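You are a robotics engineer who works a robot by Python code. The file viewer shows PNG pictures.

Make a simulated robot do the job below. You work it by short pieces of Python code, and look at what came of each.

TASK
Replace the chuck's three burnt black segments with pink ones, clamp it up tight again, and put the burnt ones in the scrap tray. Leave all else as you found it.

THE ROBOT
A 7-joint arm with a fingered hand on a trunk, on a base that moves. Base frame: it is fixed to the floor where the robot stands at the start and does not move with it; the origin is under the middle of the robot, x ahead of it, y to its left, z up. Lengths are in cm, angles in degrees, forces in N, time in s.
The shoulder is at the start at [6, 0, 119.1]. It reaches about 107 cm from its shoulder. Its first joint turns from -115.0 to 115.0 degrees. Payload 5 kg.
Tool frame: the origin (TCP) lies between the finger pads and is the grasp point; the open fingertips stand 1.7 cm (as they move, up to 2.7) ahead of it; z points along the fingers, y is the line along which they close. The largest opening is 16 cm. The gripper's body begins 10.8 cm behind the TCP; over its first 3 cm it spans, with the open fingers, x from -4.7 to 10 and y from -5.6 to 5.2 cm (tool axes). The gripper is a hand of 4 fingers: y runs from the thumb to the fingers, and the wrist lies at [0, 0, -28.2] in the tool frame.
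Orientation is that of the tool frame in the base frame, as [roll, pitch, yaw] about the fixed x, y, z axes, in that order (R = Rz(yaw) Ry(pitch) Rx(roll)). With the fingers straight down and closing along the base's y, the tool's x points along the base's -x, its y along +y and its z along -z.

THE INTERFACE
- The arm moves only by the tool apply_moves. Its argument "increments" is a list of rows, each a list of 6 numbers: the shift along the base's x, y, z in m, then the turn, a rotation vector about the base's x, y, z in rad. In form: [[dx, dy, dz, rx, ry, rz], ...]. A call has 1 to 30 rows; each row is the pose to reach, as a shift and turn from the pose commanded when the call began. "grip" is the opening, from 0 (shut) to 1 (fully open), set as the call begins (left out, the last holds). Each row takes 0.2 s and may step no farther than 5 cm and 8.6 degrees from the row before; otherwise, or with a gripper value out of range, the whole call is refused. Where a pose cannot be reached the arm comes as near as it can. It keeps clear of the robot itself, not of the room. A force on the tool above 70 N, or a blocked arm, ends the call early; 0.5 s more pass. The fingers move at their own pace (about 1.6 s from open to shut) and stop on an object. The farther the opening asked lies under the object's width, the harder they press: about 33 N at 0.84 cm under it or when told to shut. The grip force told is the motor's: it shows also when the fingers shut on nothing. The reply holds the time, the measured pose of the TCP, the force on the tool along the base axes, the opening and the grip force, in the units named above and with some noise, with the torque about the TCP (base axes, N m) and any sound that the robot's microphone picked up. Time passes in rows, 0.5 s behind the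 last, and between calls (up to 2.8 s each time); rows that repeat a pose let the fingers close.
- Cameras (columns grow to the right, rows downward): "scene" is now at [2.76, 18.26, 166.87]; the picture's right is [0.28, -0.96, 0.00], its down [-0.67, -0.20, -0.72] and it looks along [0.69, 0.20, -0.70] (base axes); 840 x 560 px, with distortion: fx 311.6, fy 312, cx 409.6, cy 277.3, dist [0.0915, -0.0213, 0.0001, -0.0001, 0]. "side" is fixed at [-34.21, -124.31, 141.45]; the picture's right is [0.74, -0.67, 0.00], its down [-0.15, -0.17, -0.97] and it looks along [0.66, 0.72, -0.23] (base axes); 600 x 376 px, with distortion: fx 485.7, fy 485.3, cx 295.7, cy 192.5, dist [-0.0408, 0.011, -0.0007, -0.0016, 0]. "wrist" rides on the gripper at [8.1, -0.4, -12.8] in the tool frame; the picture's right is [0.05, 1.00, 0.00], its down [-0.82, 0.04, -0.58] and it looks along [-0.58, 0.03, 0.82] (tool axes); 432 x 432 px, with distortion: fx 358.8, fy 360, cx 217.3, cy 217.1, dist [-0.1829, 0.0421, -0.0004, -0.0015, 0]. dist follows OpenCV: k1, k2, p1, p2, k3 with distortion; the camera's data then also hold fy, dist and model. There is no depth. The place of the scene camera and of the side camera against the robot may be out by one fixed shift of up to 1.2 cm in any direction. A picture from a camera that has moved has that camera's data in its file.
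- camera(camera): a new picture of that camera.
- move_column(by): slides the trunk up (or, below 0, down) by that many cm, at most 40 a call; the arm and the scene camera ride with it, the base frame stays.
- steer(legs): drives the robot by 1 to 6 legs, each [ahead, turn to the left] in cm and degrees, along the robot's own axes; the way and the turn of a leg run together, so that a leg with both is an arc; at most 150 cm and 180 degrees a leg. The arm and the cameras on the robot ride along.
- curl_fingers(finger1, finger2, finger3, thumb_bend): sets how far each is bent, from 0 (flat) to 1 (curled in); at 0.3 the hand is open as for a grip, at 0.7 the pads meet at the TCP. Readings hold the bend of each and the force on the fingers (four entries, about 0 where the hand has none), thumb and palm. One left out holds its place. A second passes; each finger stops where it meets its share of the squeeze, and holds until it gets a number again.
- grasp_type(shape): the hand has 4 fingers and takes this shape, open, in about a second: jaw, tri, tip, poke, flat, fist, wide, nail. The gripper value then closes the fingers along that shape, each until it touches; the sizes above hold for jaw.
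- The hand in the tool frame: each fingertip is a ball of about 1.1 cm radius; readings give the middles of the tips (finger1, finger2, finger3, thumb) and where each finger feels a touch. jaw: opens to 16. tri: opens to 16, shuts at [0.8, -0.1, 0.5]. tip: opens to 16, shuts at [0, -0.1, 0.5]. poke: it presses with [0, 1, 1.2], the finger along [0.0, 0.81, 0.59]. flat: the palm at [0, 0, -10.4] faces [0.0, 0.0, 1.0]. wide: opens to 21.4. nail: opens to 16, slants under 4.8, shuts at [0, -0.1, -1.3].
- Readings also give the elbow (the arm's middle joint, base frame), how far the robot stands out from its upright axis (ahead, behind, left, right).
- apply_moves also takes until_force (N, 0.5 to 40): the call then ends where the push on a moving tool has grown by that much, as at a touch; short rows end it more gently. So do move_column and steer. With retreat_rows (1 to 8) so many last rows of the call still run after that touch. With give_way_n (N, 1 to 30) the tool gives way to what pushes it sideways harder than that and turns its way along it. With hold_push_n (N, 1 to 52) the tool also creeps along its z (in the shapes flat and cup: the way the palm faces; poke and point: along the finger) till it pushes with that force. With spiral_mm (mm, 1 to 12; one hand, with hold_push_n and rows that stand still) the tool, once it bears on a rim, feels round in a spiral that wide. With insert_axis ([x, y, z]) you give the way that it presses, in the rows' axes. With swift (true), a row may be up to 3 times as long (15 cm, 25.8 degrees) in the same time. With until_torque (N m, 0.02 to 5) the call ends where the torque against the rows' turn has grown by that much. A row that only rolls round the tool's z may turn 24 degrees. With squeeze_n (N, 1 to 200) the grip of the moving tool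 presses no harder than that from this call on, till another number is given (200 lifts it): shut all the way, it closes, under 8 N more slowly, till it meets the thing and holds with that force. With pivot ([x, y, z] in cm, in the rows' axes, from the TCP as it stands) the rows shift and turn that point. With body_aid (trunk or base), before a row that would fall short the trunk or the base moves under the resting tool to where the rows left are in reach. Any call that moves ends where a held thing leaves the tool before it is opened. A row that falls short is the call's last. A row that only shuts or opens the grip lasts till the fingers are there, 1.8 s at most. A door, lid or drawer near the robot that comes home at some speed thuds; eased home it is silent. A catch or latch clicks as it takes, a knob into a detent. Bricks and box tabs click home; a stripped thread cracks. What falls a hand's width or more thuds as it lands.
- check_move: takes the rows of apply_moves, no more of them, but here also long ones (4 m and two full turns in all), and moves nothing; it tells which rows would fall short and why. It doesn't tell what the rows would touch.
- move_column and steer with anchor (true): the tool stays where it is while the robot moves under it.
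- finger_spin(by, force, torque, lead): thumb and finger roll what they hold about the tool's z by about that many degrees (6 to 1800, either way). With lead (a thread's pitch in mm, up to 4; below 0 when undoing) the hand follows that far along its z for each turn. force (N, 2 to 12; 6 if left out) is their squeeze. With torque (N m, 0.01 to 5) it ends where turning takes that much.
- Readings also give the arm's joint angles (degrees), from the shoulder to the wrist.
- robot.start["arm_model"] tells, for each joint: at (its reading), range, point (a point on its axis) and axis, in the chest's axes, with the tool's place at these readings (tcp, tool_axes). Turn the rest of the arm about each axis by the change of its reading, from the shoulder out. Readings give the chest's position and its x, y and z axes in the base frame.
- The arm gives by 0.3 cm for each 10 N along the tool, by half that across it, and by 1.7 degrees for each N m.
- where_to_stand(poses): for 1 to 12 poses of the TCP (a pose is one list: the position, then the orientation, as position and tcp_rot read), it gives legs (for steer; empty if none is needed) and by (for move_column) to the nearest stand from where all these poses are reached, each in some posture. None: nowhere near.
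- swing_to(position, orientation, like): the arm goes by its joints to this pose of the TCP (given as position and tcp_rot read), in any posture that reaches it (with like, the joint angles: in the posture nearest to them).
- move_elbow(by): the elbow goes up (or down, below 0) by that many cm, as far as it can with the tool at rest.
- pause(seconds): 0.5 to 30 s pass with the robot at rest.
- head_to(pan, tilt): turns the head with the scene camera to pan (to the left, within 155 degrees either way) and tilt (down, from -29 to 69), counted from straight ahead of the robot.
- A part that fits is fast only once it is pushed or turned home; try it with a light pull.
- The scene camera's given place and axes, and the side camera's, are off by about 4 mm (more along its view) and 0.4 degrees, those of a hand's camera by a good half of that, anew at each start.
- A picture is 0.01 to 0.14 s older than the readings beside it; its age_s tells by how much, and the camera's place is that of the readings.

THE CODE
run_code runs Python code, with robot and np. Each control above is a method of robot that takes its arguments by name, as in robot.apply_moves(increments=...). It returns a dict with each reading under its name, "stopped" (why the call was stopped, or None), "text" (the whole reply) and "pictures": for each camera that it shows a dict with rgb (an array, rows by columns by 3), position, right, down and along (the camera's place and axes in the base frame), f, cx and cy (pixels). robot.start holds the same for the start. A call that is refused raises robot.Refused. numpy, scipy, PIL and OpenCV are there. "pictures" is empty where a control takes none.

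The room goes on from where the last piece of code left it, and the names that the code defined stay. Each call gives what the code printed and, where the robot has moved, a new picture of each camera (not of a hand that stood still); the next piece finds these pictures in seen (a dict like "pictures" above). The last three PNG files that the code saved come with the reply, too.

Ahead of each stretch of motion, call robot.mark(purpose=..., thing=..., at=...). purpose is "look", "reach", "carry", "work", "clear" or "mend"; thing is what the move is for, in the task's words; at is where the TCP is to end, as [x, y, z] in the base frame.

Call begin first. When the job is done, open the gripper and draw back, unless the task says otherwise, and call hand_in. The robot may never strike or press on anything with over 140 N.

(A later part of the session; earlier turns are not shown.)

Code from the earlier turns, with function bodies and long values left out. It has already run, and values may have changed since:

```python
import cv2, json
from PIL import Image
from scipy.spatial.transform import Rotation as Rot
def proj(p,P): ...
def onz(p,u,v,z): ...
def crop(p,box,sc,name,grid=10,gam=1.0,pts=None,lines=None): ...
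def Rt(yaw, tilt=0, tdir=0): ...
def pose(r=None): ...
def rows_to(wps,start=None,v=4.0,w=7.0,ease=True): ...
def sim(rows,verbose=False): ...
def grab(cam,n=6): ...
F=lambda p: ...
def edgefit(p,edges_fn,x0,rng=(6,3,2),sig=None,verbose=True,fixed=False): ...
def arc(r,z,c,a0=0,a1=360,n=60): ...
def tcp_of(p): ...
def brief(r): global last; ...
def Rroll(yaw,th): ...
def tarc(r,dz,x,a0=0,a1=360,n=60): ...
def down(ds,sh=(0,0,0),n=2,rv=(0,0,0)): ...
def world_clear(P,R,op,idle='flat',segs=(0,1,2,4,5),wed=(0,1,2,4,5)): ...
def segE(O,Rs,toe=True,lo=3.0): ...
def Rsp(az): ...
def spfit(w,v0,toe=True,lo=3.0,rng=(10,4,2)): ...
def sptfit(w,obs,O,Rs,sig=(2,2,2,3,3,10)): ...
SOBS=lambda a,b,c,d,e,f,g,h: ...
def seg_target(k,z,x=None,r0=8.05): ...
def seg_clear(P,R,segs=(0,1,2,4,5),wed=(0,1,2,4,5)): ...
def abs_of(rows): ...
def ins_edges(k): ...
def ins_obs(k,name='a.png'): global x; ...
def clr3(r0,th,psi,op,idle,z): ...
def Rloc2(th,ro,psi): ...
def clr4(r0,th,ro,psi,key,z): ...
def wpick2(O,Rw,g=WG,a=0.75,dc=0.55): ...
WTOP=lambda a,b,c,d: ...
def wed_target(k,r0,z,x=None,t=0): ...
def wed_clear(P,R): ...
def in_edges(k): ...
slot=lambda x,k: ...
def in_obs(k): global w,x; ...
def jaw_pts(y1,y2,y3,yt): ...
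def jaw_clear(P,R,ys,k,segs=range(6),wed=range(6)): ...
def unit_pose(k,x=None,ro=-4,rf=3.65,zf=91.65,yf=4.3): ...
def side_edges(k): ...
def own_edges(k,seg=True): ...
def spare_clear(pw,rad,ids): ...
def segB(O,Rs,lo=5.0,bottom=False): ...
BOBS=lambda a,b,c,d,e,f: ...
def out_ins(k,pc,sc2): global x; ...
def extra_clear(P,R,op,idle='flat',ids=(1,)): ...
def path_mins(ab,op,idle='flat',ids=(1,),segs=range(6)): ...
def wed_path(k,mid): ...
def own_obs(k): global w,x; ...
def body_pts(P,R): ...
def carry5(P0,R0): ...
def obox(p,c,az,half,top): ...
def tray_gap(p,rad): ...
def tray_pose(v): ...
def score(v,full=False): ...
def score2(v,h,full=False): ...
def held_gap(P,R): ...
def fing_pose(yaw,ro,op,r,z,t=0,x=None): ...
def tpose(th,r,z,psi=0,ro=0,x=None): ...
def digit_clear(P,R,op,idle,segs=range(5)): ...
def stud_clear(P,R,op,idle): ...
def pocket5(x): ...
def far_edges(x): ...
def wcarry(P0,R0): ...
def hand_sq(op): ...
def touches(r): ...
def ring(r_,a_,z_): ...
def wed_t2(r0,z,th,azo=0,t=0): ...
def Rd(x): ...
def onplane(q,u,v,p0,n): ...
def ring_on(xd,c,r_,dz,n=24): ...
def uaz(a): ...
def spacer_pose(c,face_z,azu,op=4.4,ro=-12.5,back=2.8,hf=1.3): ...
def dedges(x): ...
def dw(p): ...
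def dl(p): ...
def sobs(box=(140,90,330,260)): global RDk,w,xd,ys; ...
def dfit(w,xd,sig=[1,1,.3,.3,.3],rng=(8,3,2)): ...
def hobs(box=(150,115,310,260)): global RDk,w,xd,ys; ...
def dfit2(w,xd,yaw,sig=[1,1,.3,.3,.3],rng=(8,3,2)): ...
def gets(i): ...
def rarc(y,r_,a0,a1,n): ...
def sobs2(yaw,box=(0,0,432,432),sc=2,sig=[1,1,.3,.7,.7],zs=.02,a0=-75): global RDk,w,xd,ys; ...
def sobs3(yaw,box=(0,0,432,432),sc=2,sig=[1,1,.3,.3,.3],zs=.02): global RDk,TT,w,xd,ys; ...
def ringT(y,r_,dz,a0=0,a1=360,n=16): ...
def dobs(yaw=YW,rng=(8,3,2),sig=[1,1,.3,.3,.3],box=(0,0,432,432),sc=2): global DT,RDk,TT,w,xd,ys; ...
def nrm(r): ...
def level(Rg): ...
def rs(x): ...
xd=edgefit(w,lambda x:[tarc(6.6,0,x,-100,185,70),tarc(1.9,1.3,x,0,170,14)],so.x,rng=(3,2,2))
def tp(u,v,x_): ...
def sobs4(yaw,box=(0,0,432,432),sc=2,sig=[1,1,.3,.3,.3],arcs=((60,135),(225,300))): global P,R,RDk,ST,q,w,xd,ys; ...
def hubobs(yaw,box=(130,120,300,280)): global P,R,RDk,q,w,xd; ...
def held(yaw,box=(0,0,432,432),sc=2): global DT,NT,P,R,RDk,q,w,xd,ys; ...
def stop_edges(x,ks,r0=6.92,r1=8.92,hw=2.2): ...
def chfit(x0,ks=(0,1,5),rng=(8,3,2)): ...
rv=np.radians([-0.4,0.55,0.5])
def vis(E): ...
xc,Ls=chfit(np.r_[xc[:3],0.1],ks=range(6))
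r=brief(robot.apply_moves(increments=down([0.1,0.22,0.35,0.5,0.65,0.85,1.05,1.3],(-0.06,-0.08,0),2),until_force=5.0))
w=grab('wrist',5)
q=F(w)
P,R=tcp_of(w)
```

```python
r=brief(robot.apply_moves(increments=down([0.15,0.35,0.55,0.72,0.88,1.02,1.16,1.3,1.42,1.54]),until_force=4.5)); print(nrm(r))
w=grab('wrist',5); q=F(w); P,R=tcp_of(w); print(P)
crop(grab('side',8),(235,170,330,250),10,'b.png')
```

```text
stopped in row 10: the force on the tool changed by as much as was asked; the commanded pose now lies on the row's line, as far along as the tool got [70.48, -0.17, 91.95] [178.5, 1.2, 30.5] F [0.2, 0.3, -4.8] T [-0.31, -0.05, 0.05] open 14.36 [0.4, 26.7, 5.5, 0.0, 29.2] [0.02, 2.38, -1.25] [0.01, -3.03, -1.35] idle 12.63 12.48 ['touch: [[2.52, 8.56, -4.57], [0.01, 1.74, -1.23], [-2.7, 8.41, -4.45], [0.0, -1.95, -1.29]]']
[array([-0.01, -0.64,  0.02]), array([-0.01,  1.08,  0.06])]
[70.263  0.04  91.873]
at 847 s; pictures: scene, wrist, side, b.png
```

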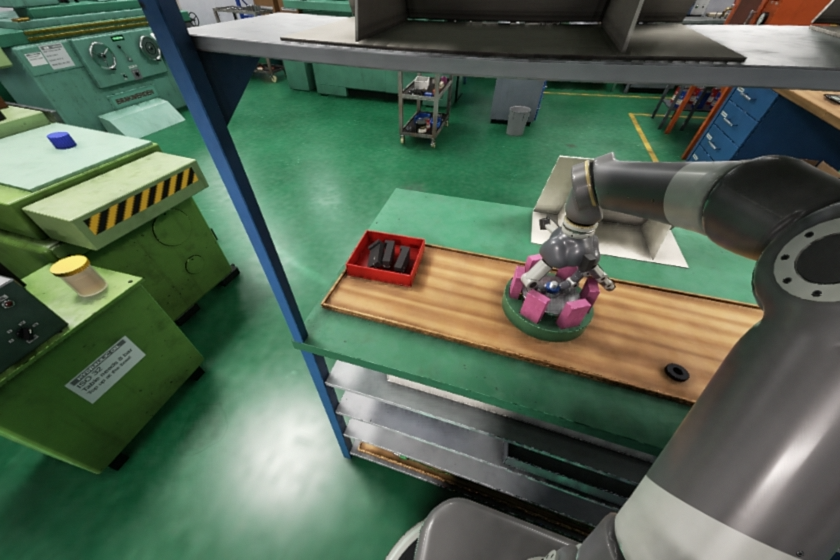

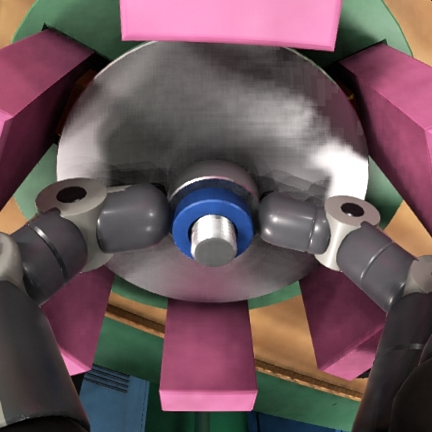

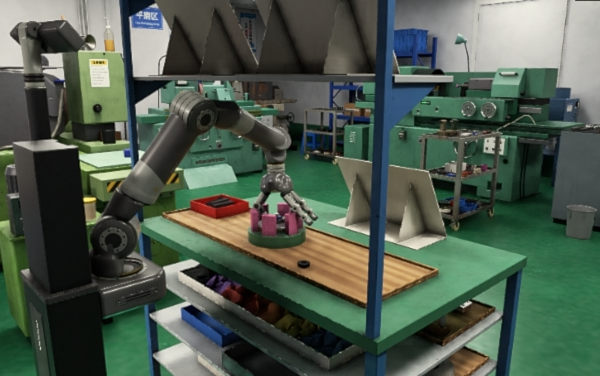

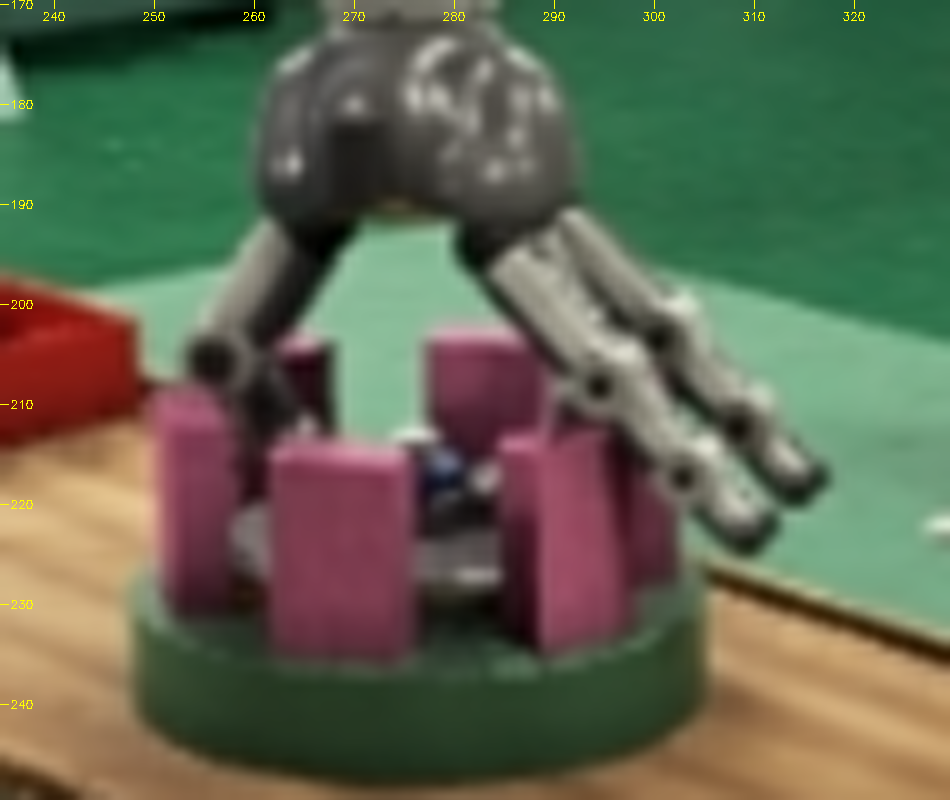

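```python
robot.mark(purpose='clear',thing='clamp disc',at=[70.4,-0.1,99.5])
r=brief(robot.apply_moves(increments=down([0,-0.03,-0.1,-0.3]),grip=0.275)); print(r['fingertips'])
w=grab('wrist',4); q=F(w); P,R=tcp_of(w)
Image.fromarray(w['rgb']).resize((864,864),Image.BICUBIC).save('a.png')
if max(r['finger forces'][1],r['finger forces'][4])<2:
    r=brief(robot.apply_moves(increments=down([-0.5,-1.3,-2.4,-3.6,-4.8,-6.0,-6.9,-7.3])))
    w=grab('wrist',6); q=F(w); P,R=tcp_of(w)
    crop(w,(0,0,432,432),2,'b.png',grid=20,gam=.8)
    crop(grab('side',8),(235,170,330,250),10,'c.png')
```

```text
None [70.39, -0.18, 92.41] [178.6, 1.0, 30.6] F [1.6, -2.3, 2.8] T [-0.1, -0.12, -0.01] open 4.26 [2.4, 0.0, 1.3, 0.1, 0.0] [-0.02, 3.27, -1.16] [0.02, -3.51, -1.39] idle 12.33 12.39 ['touch: [[2.78, 8.32, -4.17], -, [-2.6, 8.39, -4.21], -]']
[[2.99, 12.33, -1.36], [-0.02, 3.27, -1.16], [-3.06, 12.39, -1.34], [0.02, -3.51, -1.39]]
None [70.36, -0.06, 99.58] [178.9, 1.0, 30.5] F [0.2, -0.1, 0.1] T [0.0, 0.03, 0.05] open 4.26 [0.0, 0.1, 0.0, 0.0, 0.0] [-0.02, 3.27, -1.16] [0.02, -3.51, -1.39] idle 12.46 12.08 []
at 851 s; pictures: scene, wrist, side, a.png, b.png, c.png
```

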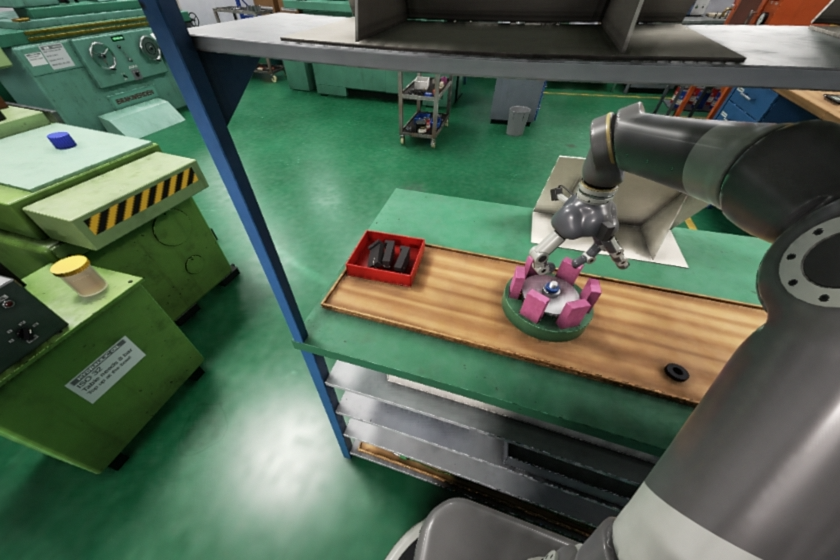

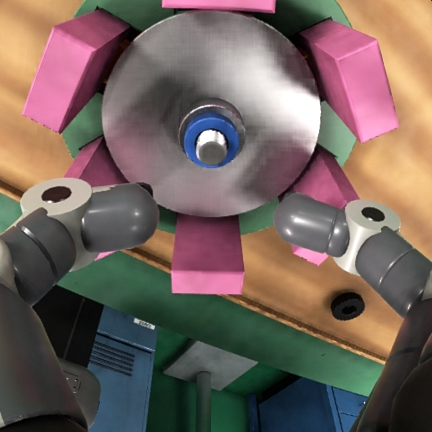

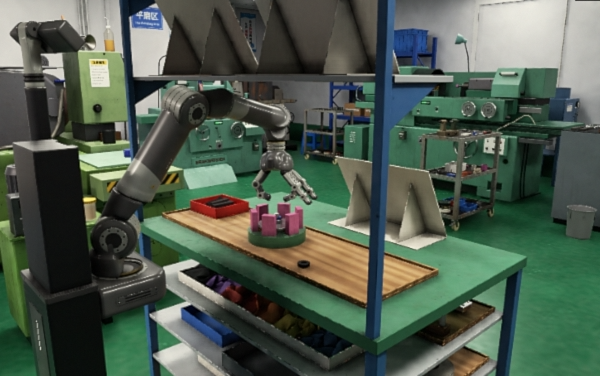

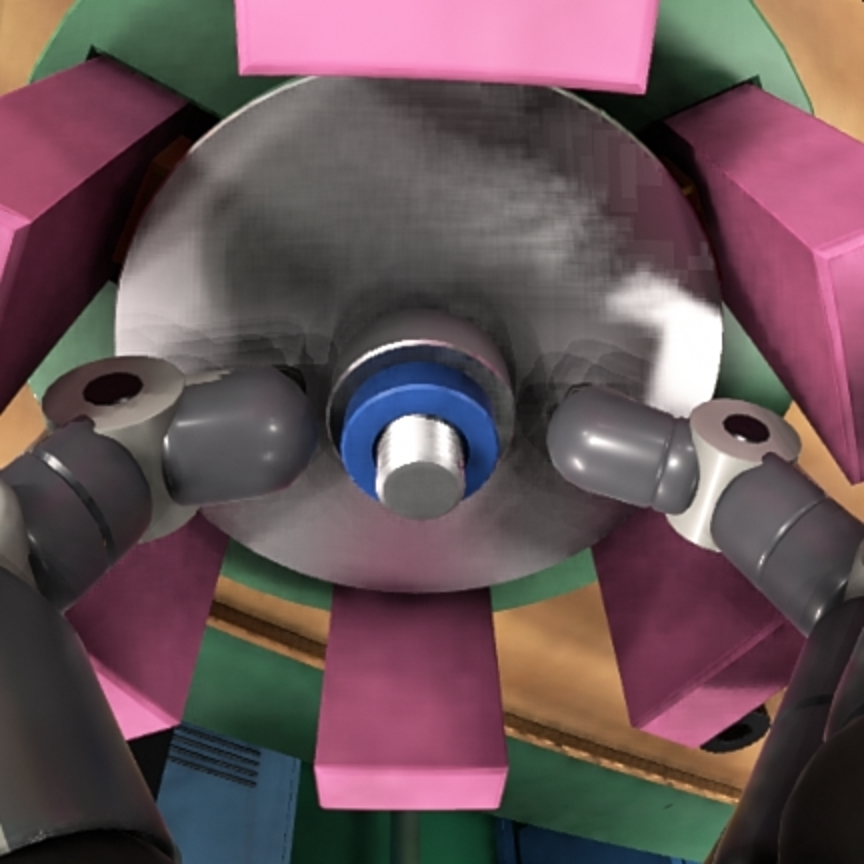

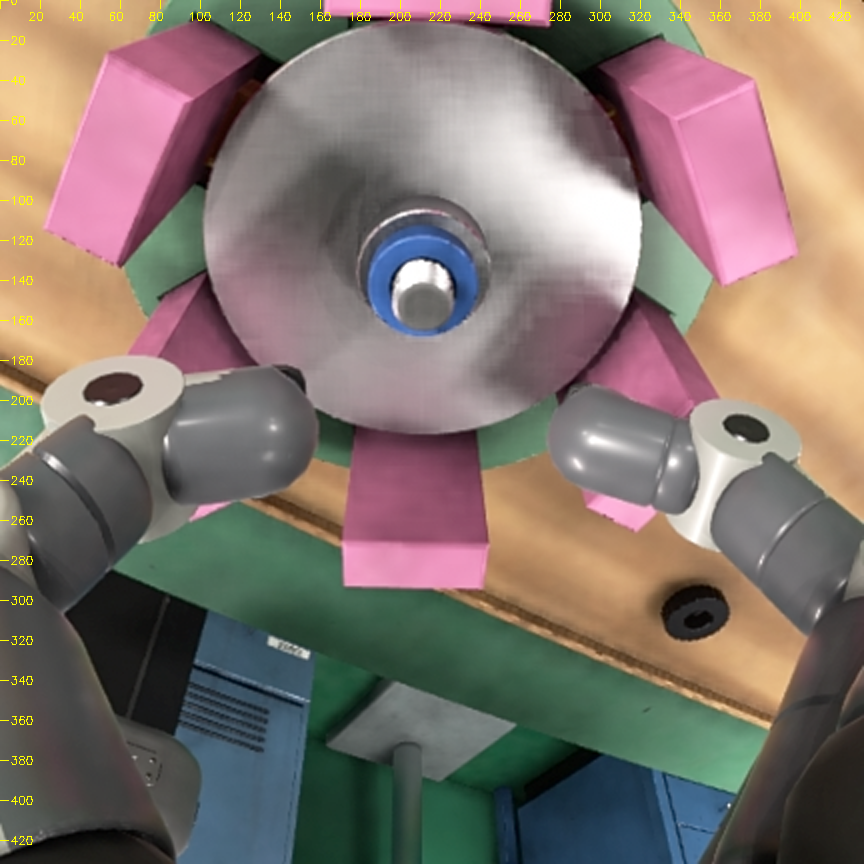

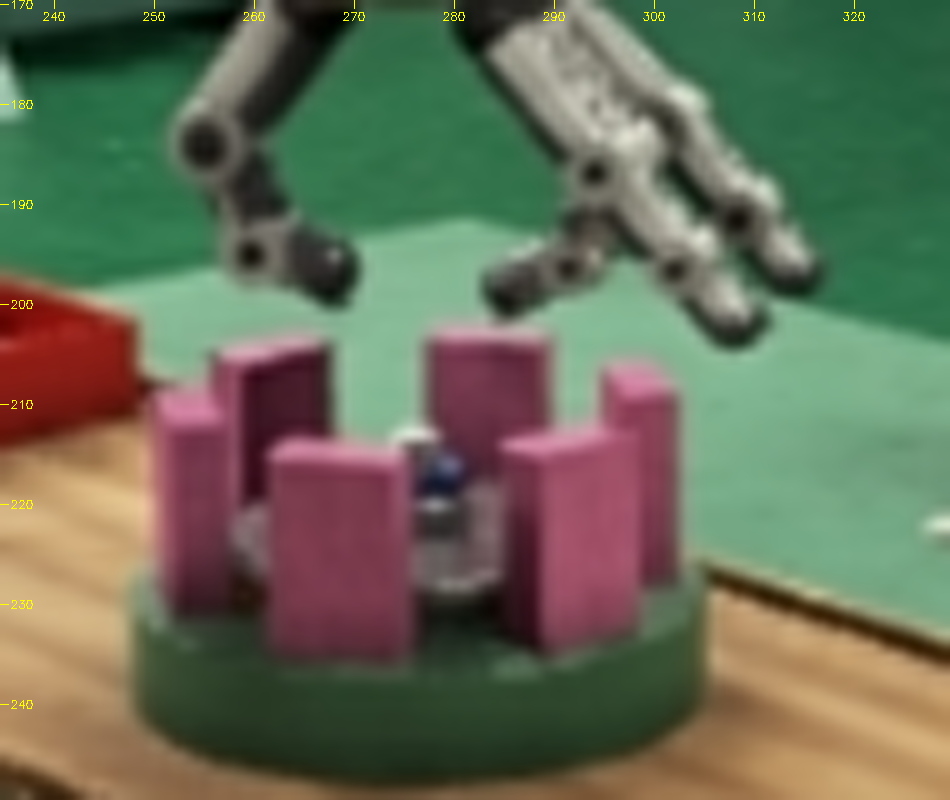

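```python
xd=edgefit(w,lambda x:[tarc(6.6,0,x,31+20,31+125,36),tarc(6.6,0,x,31+160,31+200,14),tarc(6.6,0,x,31+235,31+340,36),tarc(1.9,1.3,x,-20,80,14)],[70.1,0.2,91.87,0,0],rng=(6,3,2),sig=[1,1,1,2,2])
xc,Ls=chfit(np.r_[xc[:3],0.],ks=(0,1,3,5)); print('disc below tops',(96.95+xc[3]-xd[2]).round(2))
st=edgefit(w,lambda y:[arc(0.72,y[0],xd[:2],31+100,31+260,16)],[95.4],rng=(5,3,2))
crop(w,(80,0,350,240),4,'a.png',grid=20,gam=.8,lines=[proj(q,l) for l in [tarc(6.6,0,xd),tarc(1.9,1.3,xd),tarc(1.49,2.1,xd),arc(.72,st[0],xd[:2])]])
for i in range(19,37):
    s=gets(i)
    L=[l for l in s.split('\n') if any(k in l for k in ('robot.apply','robot.grasp','robot.mark','robot.curl','robot.finger','split_run','NUT='))]
    if L: print('--',i); print('\n'.join(l[:220] for l in L))
```

```text
edgefit [70.196  0.164 91.973  0.198 -0.191] n 93 / 96 med 0.26
edgefit [70.245  0.197 30.506  0.089] n 107 / 127 med 0.4
disc below tops 5.07
edgefit [95.789] n 13 / 15 med 0.62
-- 20
robot.mark(purpose='work',thing="the chuck's clamp nut (undo)",at=[69.92,-0.05,96.7])
r=show(robot.finger_spin(by=-1440,force=8,lead=-2))
-- 22
robot.mark(purpose='work',thing="the chuck's clamp nut (undo)",at=[70.05,0.0,96.4])
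r=show(robot.apply_moves(increments=rows,grip=0.0,squeeze_n=7))
-- 24
r=show(robot.apply_moves(increments=rows,pivot=[0.15,-0.05,0]))
-- 25
robot.mark(purpose='work',thing="the chuck's clamp nut (new grip for the next stroke)",at=[70.1,0.0,96.5])
r=show(robot.apply_moves(increments=rows,grip=0.29,squeeze_n=16))
-- 26
r=show(robot.apply_moves(increments=rows))
-- 29
robot.mark(purpose='work',thing="the chuck's clamp nut (undo)",at=[69.92,0.06,96.7])
r=show(robot.apply_moves(increments=[[0,0,-.0012,0,0,0]]*2,grip=0.0,squeeze_n=15))
    r=show(robot.apply_moves(increments=twist(290,0.16,step=10.5*0+8.5)[:0]+[[0,0,0.0016*t,0,0,float(np.radians(240)*t)] for t in np.arange(1,30)/29]))
-- 30
robot.mark(purpose='mend',thing="idle fingers that sank onto the segments",at=[70.1,-0.05,96.5])
r=show(robot.curl_fingers(finger1=0,finger2=0.7,finger3=0,thumb_bend=0.7)); print(r['bend'])
-- 31
robot.mark(purpose='work',thing="the chuck's clamp nut (undo, light pull)",at=[70.1,-0.05,97.1])
r=show(robot.apply_moves(increments=rows)); print(r['bend'])
-- 32
robot.mark(purpose='work',thing="the chuck's clamp nut (undo)",at=[69.95,0.05,96.9])
r=show(robot.apply_moves(increments=[[-.0012,.0006,-.0035,0,0,0]],grip=0.29,squeeze_n=14))
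r=show(robot.apply_moves(increments=roll(-225)))
r=show(robot.apply_moves(increments=[[0,0,0,0,0,0]]*2+[[0,0,.0018,0,0,0]],grip=0.0,squeeze_n=14))
r=show(robot.apply_moves(increments=rows))
-- 33
robot.mark(purpose='carry',thing="the clamp nut, to a free spot on the board",at=[59,-25,88])
-- 35
robot.mark(purpose='carry',thing="the clamp nut, to a free spot on the board",at=[59,-25,87.9])
r=show(robot.apply_moves(increments=[[0,0,-0.003*i,0,0,0] for i in range(1,9)],until_force=3))
-- 36
robot.mark(purpose='clear',thing="the clamp nut",at=[59.1,-25,92])
r=show(robot.apply_moves(increments=[[0,0,0,0,0,0]]*2,grip=0.3))
at 851 s; pictures: a.png
```

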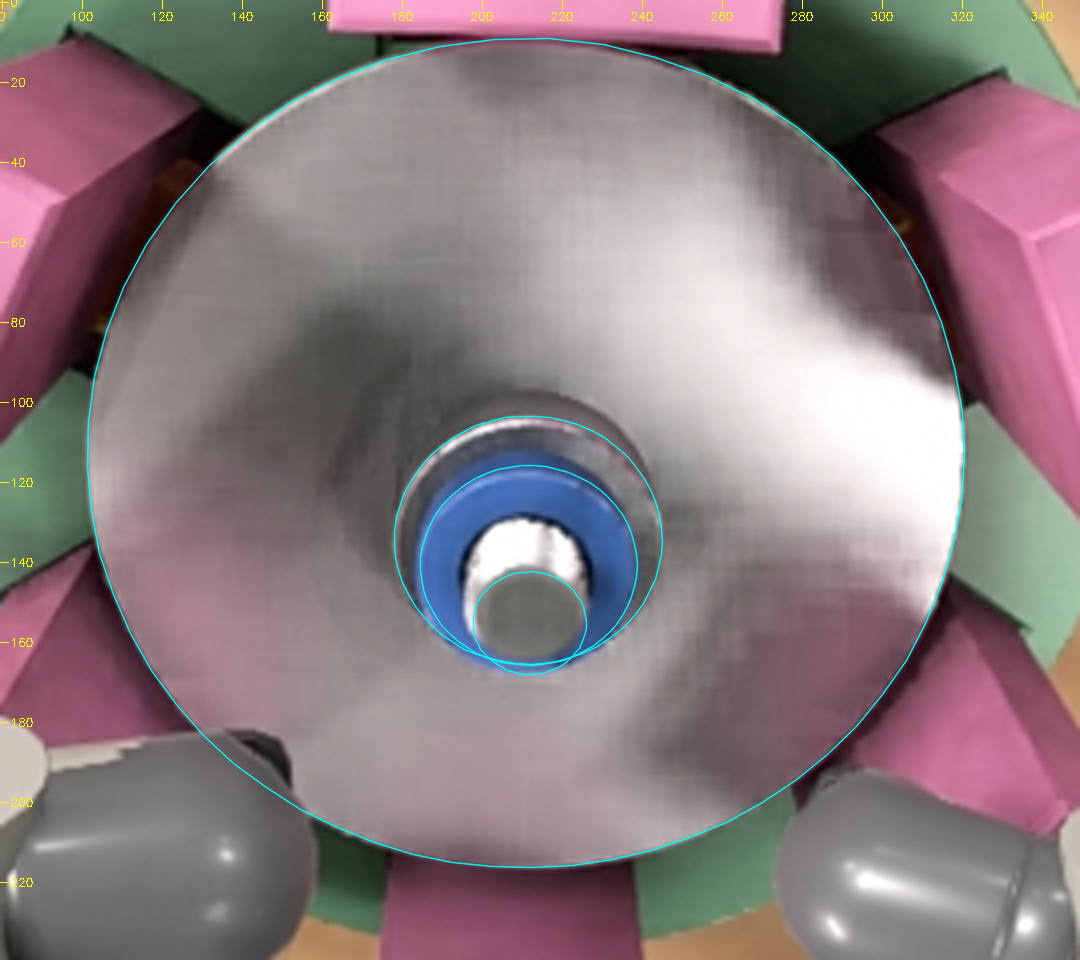

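```python
ims=[]
for n in ['wr1','wr2','wr3','wr4','wr5','wr6','wr7','wr8','wr9','wr10','wr11','wr12','wr13','wr14','wr15','wr16']:
    p=globals()[n]; P_,R_=tcp_of(p); print(n,P_.round(2),Rot.from_matrix(R_).as_euler('xyz',degrees=True).round(0))
    im=cv2.resize(p['rgb'][90:290,115:315],(300,300),interpolation=cv2.INTER_CUBIC).copy(); cv2.putText(im,n,(5,20),0,.6,(255,255,0),2); ims.append(im)
Image.fromarray(np.vstack([np.hstack(ims[i:i+4]) for i in range(0,16,4)])).save('a.png')
for i in (17,18,19,20,21,22,23,24,31,32): print(gets(i)[:900])
```

```text
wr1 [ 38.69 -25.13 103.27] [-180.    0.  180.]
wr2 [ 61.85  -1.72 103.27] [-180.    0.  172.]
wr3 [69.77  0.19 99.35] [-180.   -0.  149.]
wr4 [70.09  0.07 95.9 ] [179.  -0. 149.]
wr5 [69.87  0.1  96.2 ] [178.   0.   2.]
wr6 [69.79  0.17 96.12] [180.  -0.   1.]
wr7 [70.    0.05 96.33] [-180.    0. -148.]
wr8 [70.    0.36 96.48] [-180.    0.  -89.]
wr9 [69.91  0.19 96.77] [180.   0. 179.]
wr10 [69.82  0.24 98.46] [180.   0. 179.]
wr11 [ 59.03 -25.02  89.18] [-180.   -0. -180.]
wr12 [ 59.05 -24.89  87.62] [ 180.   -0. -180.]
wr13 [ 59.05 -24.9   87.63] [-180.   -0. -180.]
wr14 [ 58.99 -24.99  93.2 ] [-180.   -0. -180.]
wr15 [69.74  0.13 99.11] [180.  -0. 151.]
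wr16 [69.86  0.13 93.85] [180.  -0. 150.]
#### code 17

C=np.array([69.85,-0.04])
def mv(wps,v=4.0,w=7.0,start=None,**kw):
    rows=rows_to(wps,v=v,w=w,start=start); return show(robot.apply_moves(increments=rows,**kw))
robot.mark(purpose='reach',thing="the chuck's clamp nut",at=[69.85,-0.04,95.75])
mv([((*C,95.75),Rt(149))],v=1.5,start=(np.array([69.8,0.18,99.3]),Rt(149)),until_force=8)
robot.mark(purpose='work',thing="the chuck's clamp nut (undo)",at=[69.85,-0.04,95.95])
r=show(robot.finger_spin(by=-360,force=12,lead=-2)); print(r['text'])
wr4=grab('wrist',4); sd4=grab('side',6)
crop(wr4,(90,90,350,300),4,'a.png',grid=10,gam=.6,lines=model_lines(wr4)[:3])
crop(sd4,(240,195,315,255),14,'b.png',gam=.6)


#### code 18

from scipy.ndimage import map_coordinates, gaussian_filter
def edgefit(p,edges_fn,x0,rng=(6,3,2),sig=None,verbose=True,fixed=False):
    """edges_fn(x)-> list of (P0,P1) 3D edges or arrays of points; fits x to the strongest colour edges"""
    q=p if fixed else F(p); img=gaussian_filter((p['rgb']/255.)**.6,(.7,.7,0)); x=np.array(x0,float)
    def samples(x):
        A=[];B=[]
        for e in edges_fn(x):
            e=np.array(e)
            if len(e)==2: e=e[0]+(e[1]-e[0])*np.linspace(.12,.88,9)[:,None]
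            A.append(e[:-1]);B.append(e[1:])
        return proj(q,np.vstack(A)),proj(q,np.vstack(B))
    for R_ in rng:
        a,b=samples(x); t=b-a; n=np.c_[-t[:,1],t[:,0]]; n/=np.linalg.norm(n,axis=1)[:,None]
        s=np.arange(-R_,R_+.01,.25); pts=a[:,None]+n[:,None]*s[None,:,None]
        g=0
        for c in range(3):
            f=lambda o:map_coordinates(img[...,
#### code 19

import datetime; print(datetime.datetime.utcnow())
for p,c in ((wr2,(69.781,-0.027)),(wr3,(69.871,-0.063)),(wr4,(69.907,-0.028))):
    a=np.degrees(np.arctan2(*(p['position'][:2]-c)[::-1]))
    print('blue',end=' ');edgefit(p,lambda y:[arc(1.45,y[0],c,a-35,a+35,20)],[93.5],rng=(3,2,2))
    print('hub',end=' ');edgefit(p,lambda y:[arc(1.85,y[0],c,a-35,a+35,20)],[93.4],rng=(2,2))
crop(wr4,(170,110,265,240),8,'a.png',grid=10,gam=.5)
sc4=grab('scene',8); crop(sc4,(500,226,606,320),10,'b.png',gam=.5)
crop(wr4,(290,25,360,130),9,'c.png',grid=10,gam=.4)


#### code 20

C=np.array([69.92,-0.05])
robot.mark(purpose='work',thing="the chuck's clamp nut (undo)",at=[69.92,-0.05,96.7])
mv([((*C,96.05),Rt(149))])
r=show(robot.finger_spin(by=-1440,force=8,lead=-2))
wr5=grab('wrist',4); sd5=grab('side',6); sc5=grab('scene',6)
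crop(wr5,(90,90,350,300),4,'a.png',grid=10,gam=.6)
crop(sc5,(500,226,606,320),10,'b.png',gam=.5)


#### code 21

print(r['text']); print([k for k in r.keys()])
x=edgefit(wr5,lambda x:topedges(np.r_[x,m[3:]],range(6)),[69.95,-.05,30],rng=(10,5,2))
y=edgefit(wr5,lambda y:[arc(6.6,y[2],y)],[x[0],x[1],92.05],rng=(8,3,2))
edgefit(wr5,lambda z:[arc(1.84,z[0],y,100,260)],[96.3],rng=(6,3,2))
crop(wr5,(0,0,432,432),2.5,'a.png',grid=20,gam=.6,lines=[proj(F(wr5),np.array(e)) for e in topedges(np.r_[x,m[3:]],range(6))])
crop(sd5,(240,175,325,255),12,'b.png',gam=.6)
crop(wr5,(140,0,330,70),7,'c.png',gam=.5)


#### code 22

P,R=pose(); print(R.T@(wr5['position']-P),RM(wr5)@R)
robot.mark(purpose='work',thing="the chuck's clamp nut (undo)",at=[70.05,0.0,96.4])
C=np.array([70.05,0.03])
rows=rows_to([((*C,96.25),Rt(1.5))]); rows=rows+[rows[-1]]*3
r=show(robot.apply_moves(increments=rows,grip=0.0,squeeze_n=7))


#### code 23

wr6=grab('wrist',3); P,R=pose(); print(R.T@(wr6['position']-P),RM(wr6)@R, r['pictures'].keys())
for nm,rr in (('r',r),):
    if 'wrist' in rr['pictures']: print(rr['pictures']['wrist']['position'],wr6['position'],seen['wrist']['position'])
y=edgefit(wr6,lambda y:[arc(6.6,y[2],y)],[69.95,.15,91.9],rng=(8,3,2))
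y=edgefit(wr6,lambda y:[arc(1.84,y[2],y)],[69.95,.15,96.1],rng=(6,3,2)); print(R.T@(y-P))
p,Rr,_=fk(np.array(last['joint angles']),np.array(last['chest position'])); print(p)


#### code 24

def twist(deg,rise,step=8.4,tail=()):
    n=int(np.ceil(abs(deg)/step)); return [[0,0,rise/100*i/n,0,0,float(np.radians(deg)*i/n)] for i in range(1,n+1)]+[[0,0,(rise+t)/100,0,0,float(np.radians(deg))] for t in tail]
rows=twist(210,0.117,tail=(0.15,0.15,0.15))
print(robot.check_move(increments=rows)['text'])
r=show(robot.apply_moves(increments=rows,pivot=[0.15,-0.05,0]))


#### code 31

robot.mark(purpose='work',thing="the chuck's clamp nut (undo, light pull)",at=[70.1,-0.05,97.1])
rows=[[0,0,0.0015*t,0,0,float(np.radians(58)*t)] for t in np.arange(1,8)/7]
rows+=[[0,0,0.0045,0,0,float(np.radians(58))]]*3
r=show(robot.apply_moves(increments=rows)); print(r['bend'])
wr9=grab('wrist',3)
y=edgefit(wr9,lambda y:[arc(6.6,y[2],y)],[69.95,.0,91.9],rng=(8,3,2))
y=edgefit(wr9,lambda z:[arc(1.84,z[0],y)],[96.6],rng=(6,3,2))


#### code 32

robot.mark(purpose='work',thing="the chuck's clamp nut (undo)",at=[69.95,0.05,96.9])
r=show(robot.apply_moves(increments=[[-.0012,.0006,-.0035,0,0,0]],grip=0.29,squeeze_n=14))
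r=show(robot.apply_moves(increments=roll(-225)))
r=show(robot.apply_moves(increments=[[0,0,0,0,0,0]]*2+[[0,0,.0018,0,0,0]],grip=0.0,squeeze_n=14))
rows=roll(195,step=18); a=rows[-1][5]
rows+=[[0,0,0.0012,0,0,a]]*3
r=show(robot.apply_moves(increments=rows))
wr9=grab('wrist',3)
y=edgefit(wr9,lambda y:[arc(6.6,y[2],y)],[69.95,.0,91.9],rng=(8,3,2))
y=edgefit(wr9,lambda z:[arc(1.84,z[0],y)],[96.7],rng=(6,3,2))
at 851 s; pictures: a.png
```

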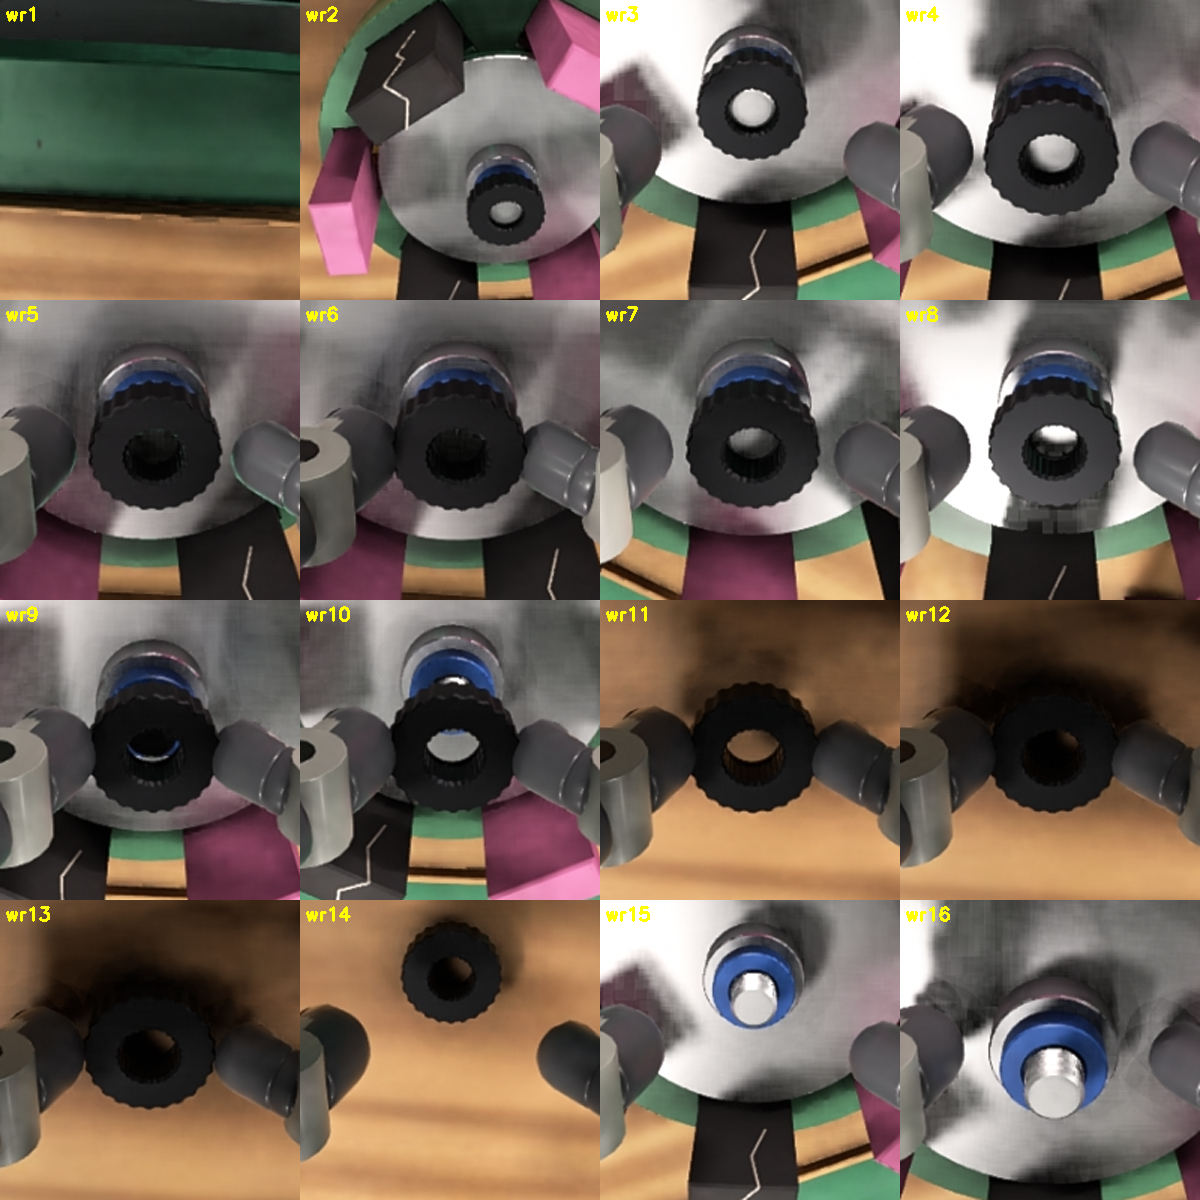

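```python
nc=onz(q,347,304,87.4); print(nc)
NUT3=np.array([59.2,-25.1,87.4]); YN=120
robot.mark(purpose='reach',thing='clamp nut',at=[59.2,-25.1,87.9])
P0,R0=pose()
wps=[(np.array([66.0,-11.5,99.3]),Rt(55)),(np.array([62.0,-20,96.5]),Rt(95)),(NUT3+[0,0,6.0],Rt(YN))]
rows=rows_to(wps,v=2.6,w=8); sim(rows); ab=abs_of(rows)
print([float(world_clear(a[0]+[0,0,1.5],a[1],6,'flat',segs=range(6))['seg']) for a in ab])
print([float(world_clear(a[0],a[1],6,'flat',segs=range(6))['seg']) for a in ab])
```

```text
[ 59.952 -24.225  87.4  ]
n 15 end q [ 70.  25.  52. 100. -44.  77. -63.] max err 0.0 min shelf gap 3.9
[3.17, 2.49, 2.35, 2.31, 2.37, 3.69, 5.41, 6.9, 7.89, 7.26, 6.7, 6.29, 6.25, 6.39, 6.49]
[2.01, 1.04, 0.85, 0.81, 0.95, 2.84, 4.94, 6.66, 7.32, 6.82, 6.37, 6.14, 6.23, 6.39, 6.49]
at 851 s; pictures: none, as the robot has not moved
```

```python
r=brief(robot.apply_moves(increments=rows))
r=brief(robot.grasp_type(shape='tip'))
rows=rows_to([(NUT3+[0,0,3.4],Rroll(YN,1.0))],v=0.6)
r=brief(robot.apply_moves(increments=rows+[rows[-1]]*2,grip=0.3))
w=grab('wrist',8); q=F(w); P,R=tcp_of(w)
crop(w,(140,100,300,240),7,'a.png',grid=10,gam=.5,lines=[proj(q,arc(1.87,87.4,NUT3))])
crop(grab('side',10),(285,250,325,280),20,'b.png',gam=.7)
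```

```text
None [59.14, -25.05, 93.34] [179.8, -0.2, 120.2] F [0.4, -0.7, 0.5] T [0.0, -0.01, 0.0] open 4.26 [0.0, 0.0, 0.0, 0.0, 0.0] [-0.02, 3.27, -1.16] [0.02, -3.51, -1.39] idle 12.46 12.5 []
None [59.15, -25.07, 93.31] [179.8, -0.2, 120.1] F [0.8, -0.2, 0.0] T [0.0, -0.01, -0.01] open 16.01 [0.0, 0.0, 0.0, 0.1, 0.1] [-0.01, 8.98, 0.6] [-0.06, -8.87, 0.65] idle 12.46 12.5 []
None [59.32, -25.11, 90.79] [-179.0, 0.0, 120.2] F [0.06, 0.21, -0.09] T [0.0, -0.01, 0.01] open 4.74 [0.1, 0.1, 0.0, 0.0, 0.0] [-0.03, 2.71, 0.5] [0.09, -3.94, 0.27] idle 12.28 12.3 []
at 858 s; pictures: scene, wrist, side, a.png, b.png
```

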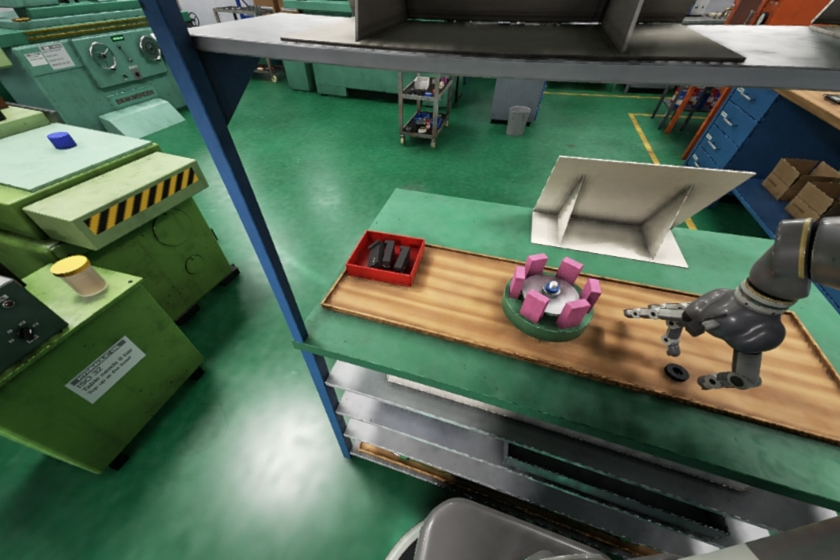

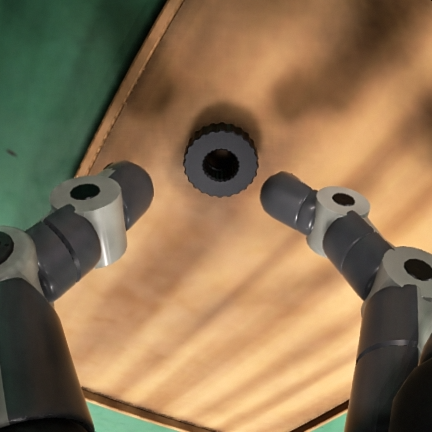

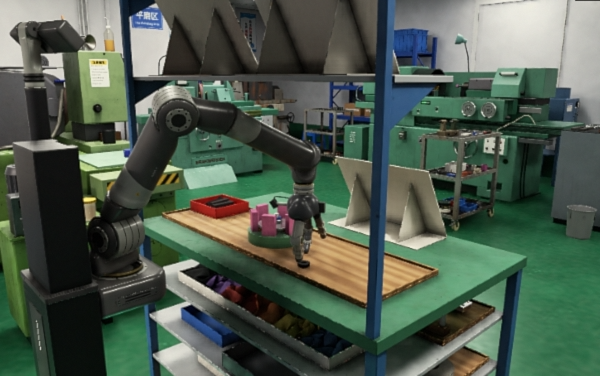

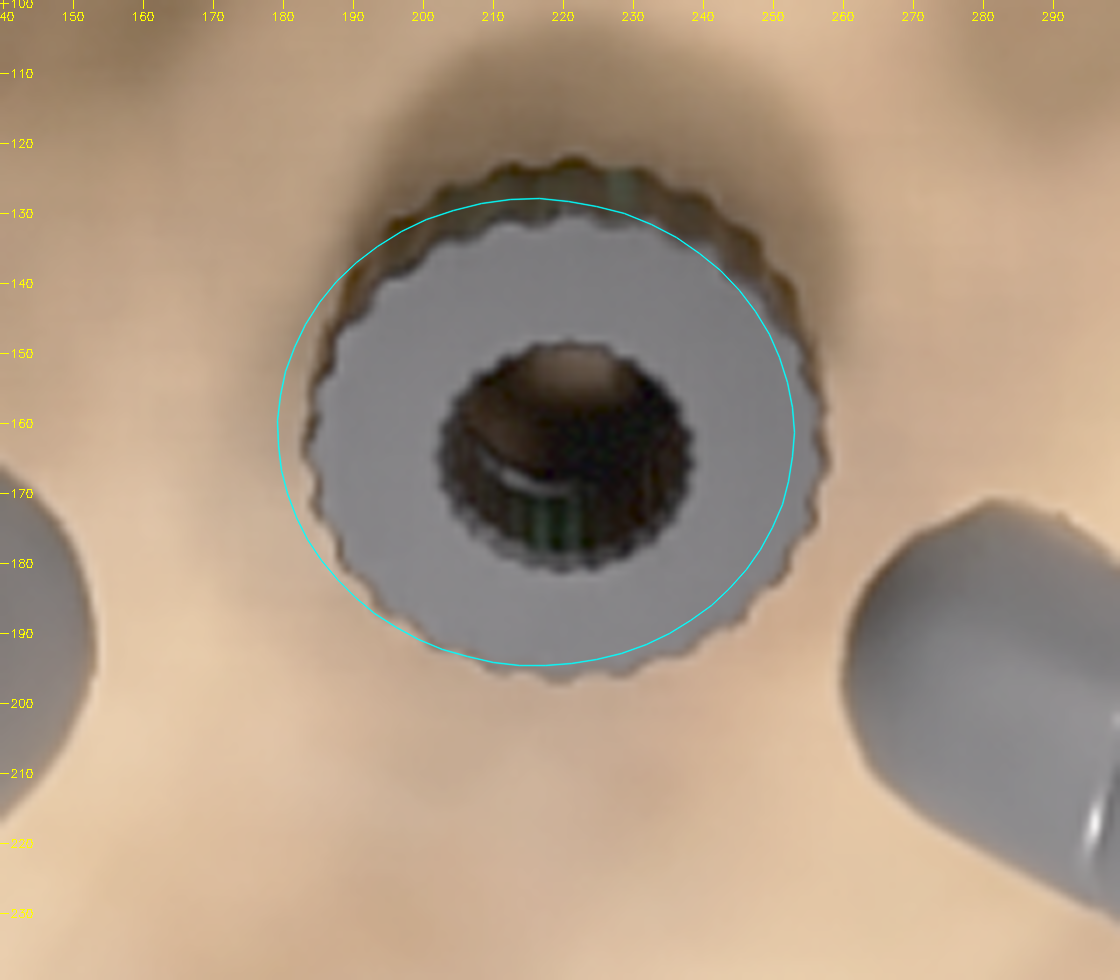

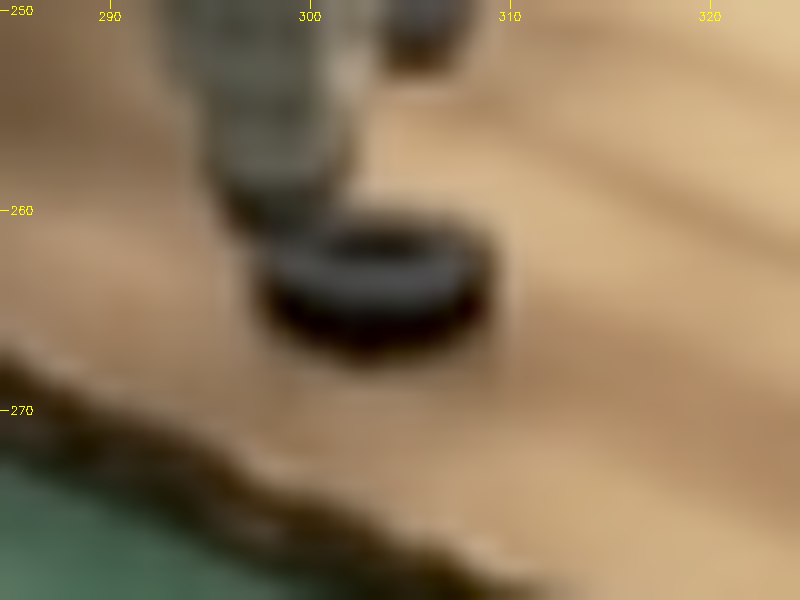

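```python
c0=onz(q,220.3,163.5,87.45)
nf=edgefit(w,lambda y:[arc(1.85,y[2],y,YN+70,YN+290,50),arc(1.85,y[2],y,YN-60,YN+60,30),arc(0.9,y[2],y,0,360,30)],[c0[0],c0[1],87.45],rng=(3,2,2),sig=[1,1,.3])
NTl=R.T@(nf-P); print('nut top in tool',NTl.round(2))
crop(w,(170,110,270,210),9,'a.png',grid=10,gam=.5,lines=[proj(q,l) for l in (arc(1.85,nf[2],nf),arc(1.85,nf[2]-1.2,nf),arc(.9,nf[2],nf),arc(.9,nf[2]-1.7,nf))])
```

```text
edgefit [ 59.414 -25.024  87.566] n 106 / 107 med 0.3
nut top in tool [-0.2   0.24  3.29]
at 858 s; pictures: a.png
```

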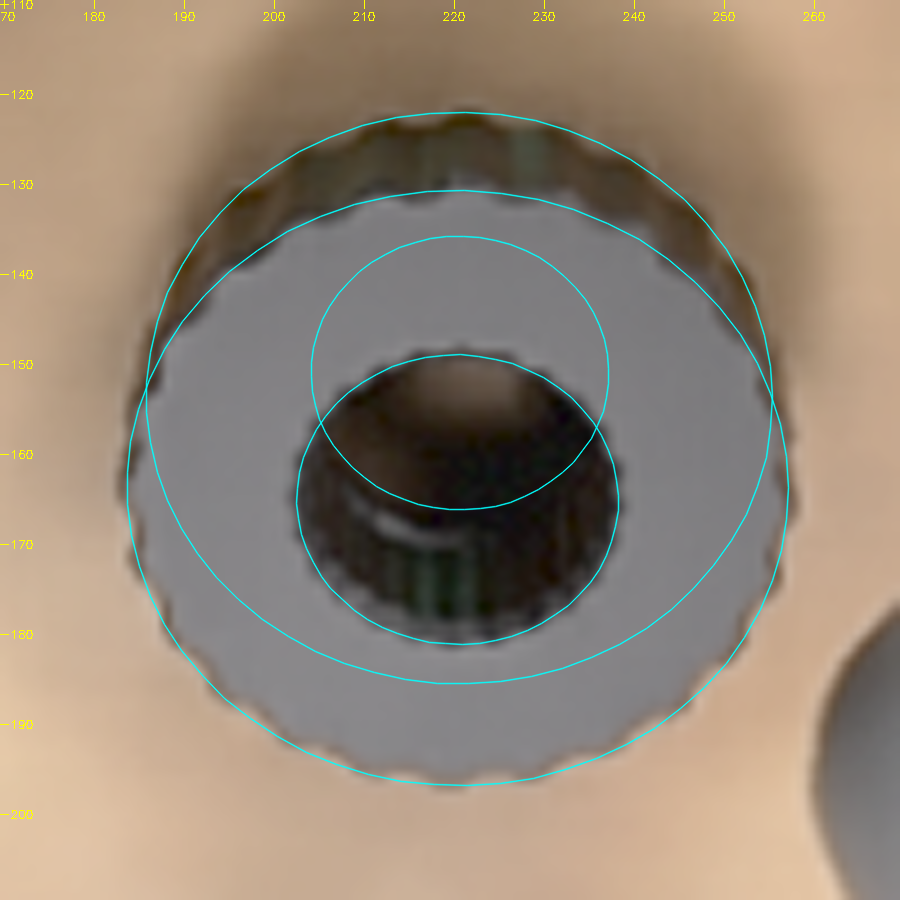

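```python
P0,R0=pose(); sh=R0@np.array([-0.23,0.32,0]); sh[2]=0
r=brief(robot.apply_moves(increments=down([0.3,0.9,1.6,2.2,2.55,2.75,2.9,3.02,3.14,3.26],sh,2,-np.radians(0.6)*R0[:,0]),until_force=5.0))
def nobs(yaw,z0,box=(140,130,300,270),c=None):
    global w,q,P,R,nf,NTl
    w=grab('wrist',6); q=F(w); P,R=tcp_of(w); c=nf if c is None else c
    nf=edgefit(w,lambda y:[arc(1.85,y[2],y,yaw+115,yaw+245,36),arc(1.85,y[2],y,yaw-60,yaw+60,30),arc(0.9,y[2],y,0,360,30)],[c[0],c[1],z0],rng=(5,2,2),sig=[1,1,.3])
    NTl=R.T@(nf-P); print('nut top in tool',NTl.round(2))
    crop(w,box,6,'a.png',grid=10,gam=.55,lines=[proj(q,l) for l in (arc(1.85,nf[2],nf),arc(.9,nf[2],nf))])
nobs(YN,87.55)
```

```text
None [59.7, -25.27, 87.68] [-179.6, 0.1, 120.3] F [-0.4, 0.6, 1.5] T [-0.03, -0.04, -0.01] open 4.87 [0.1, 1.9, 0.0, 0.0, 0.1] [-0.01, 3.38, 0.53] [-0.02, -3.66, 0.39] idle 12.44 12.25 ['touch: [-, [0.12, 3.24, 1.81], -, -]']
edgefit [ 59.322 -25.365  87.335] n 90 / 93 med 0.46
nut top in tool [-0.02 -0.1   0.2 ]
at 860 s; pictures: scene, wrist, side, a.png
```

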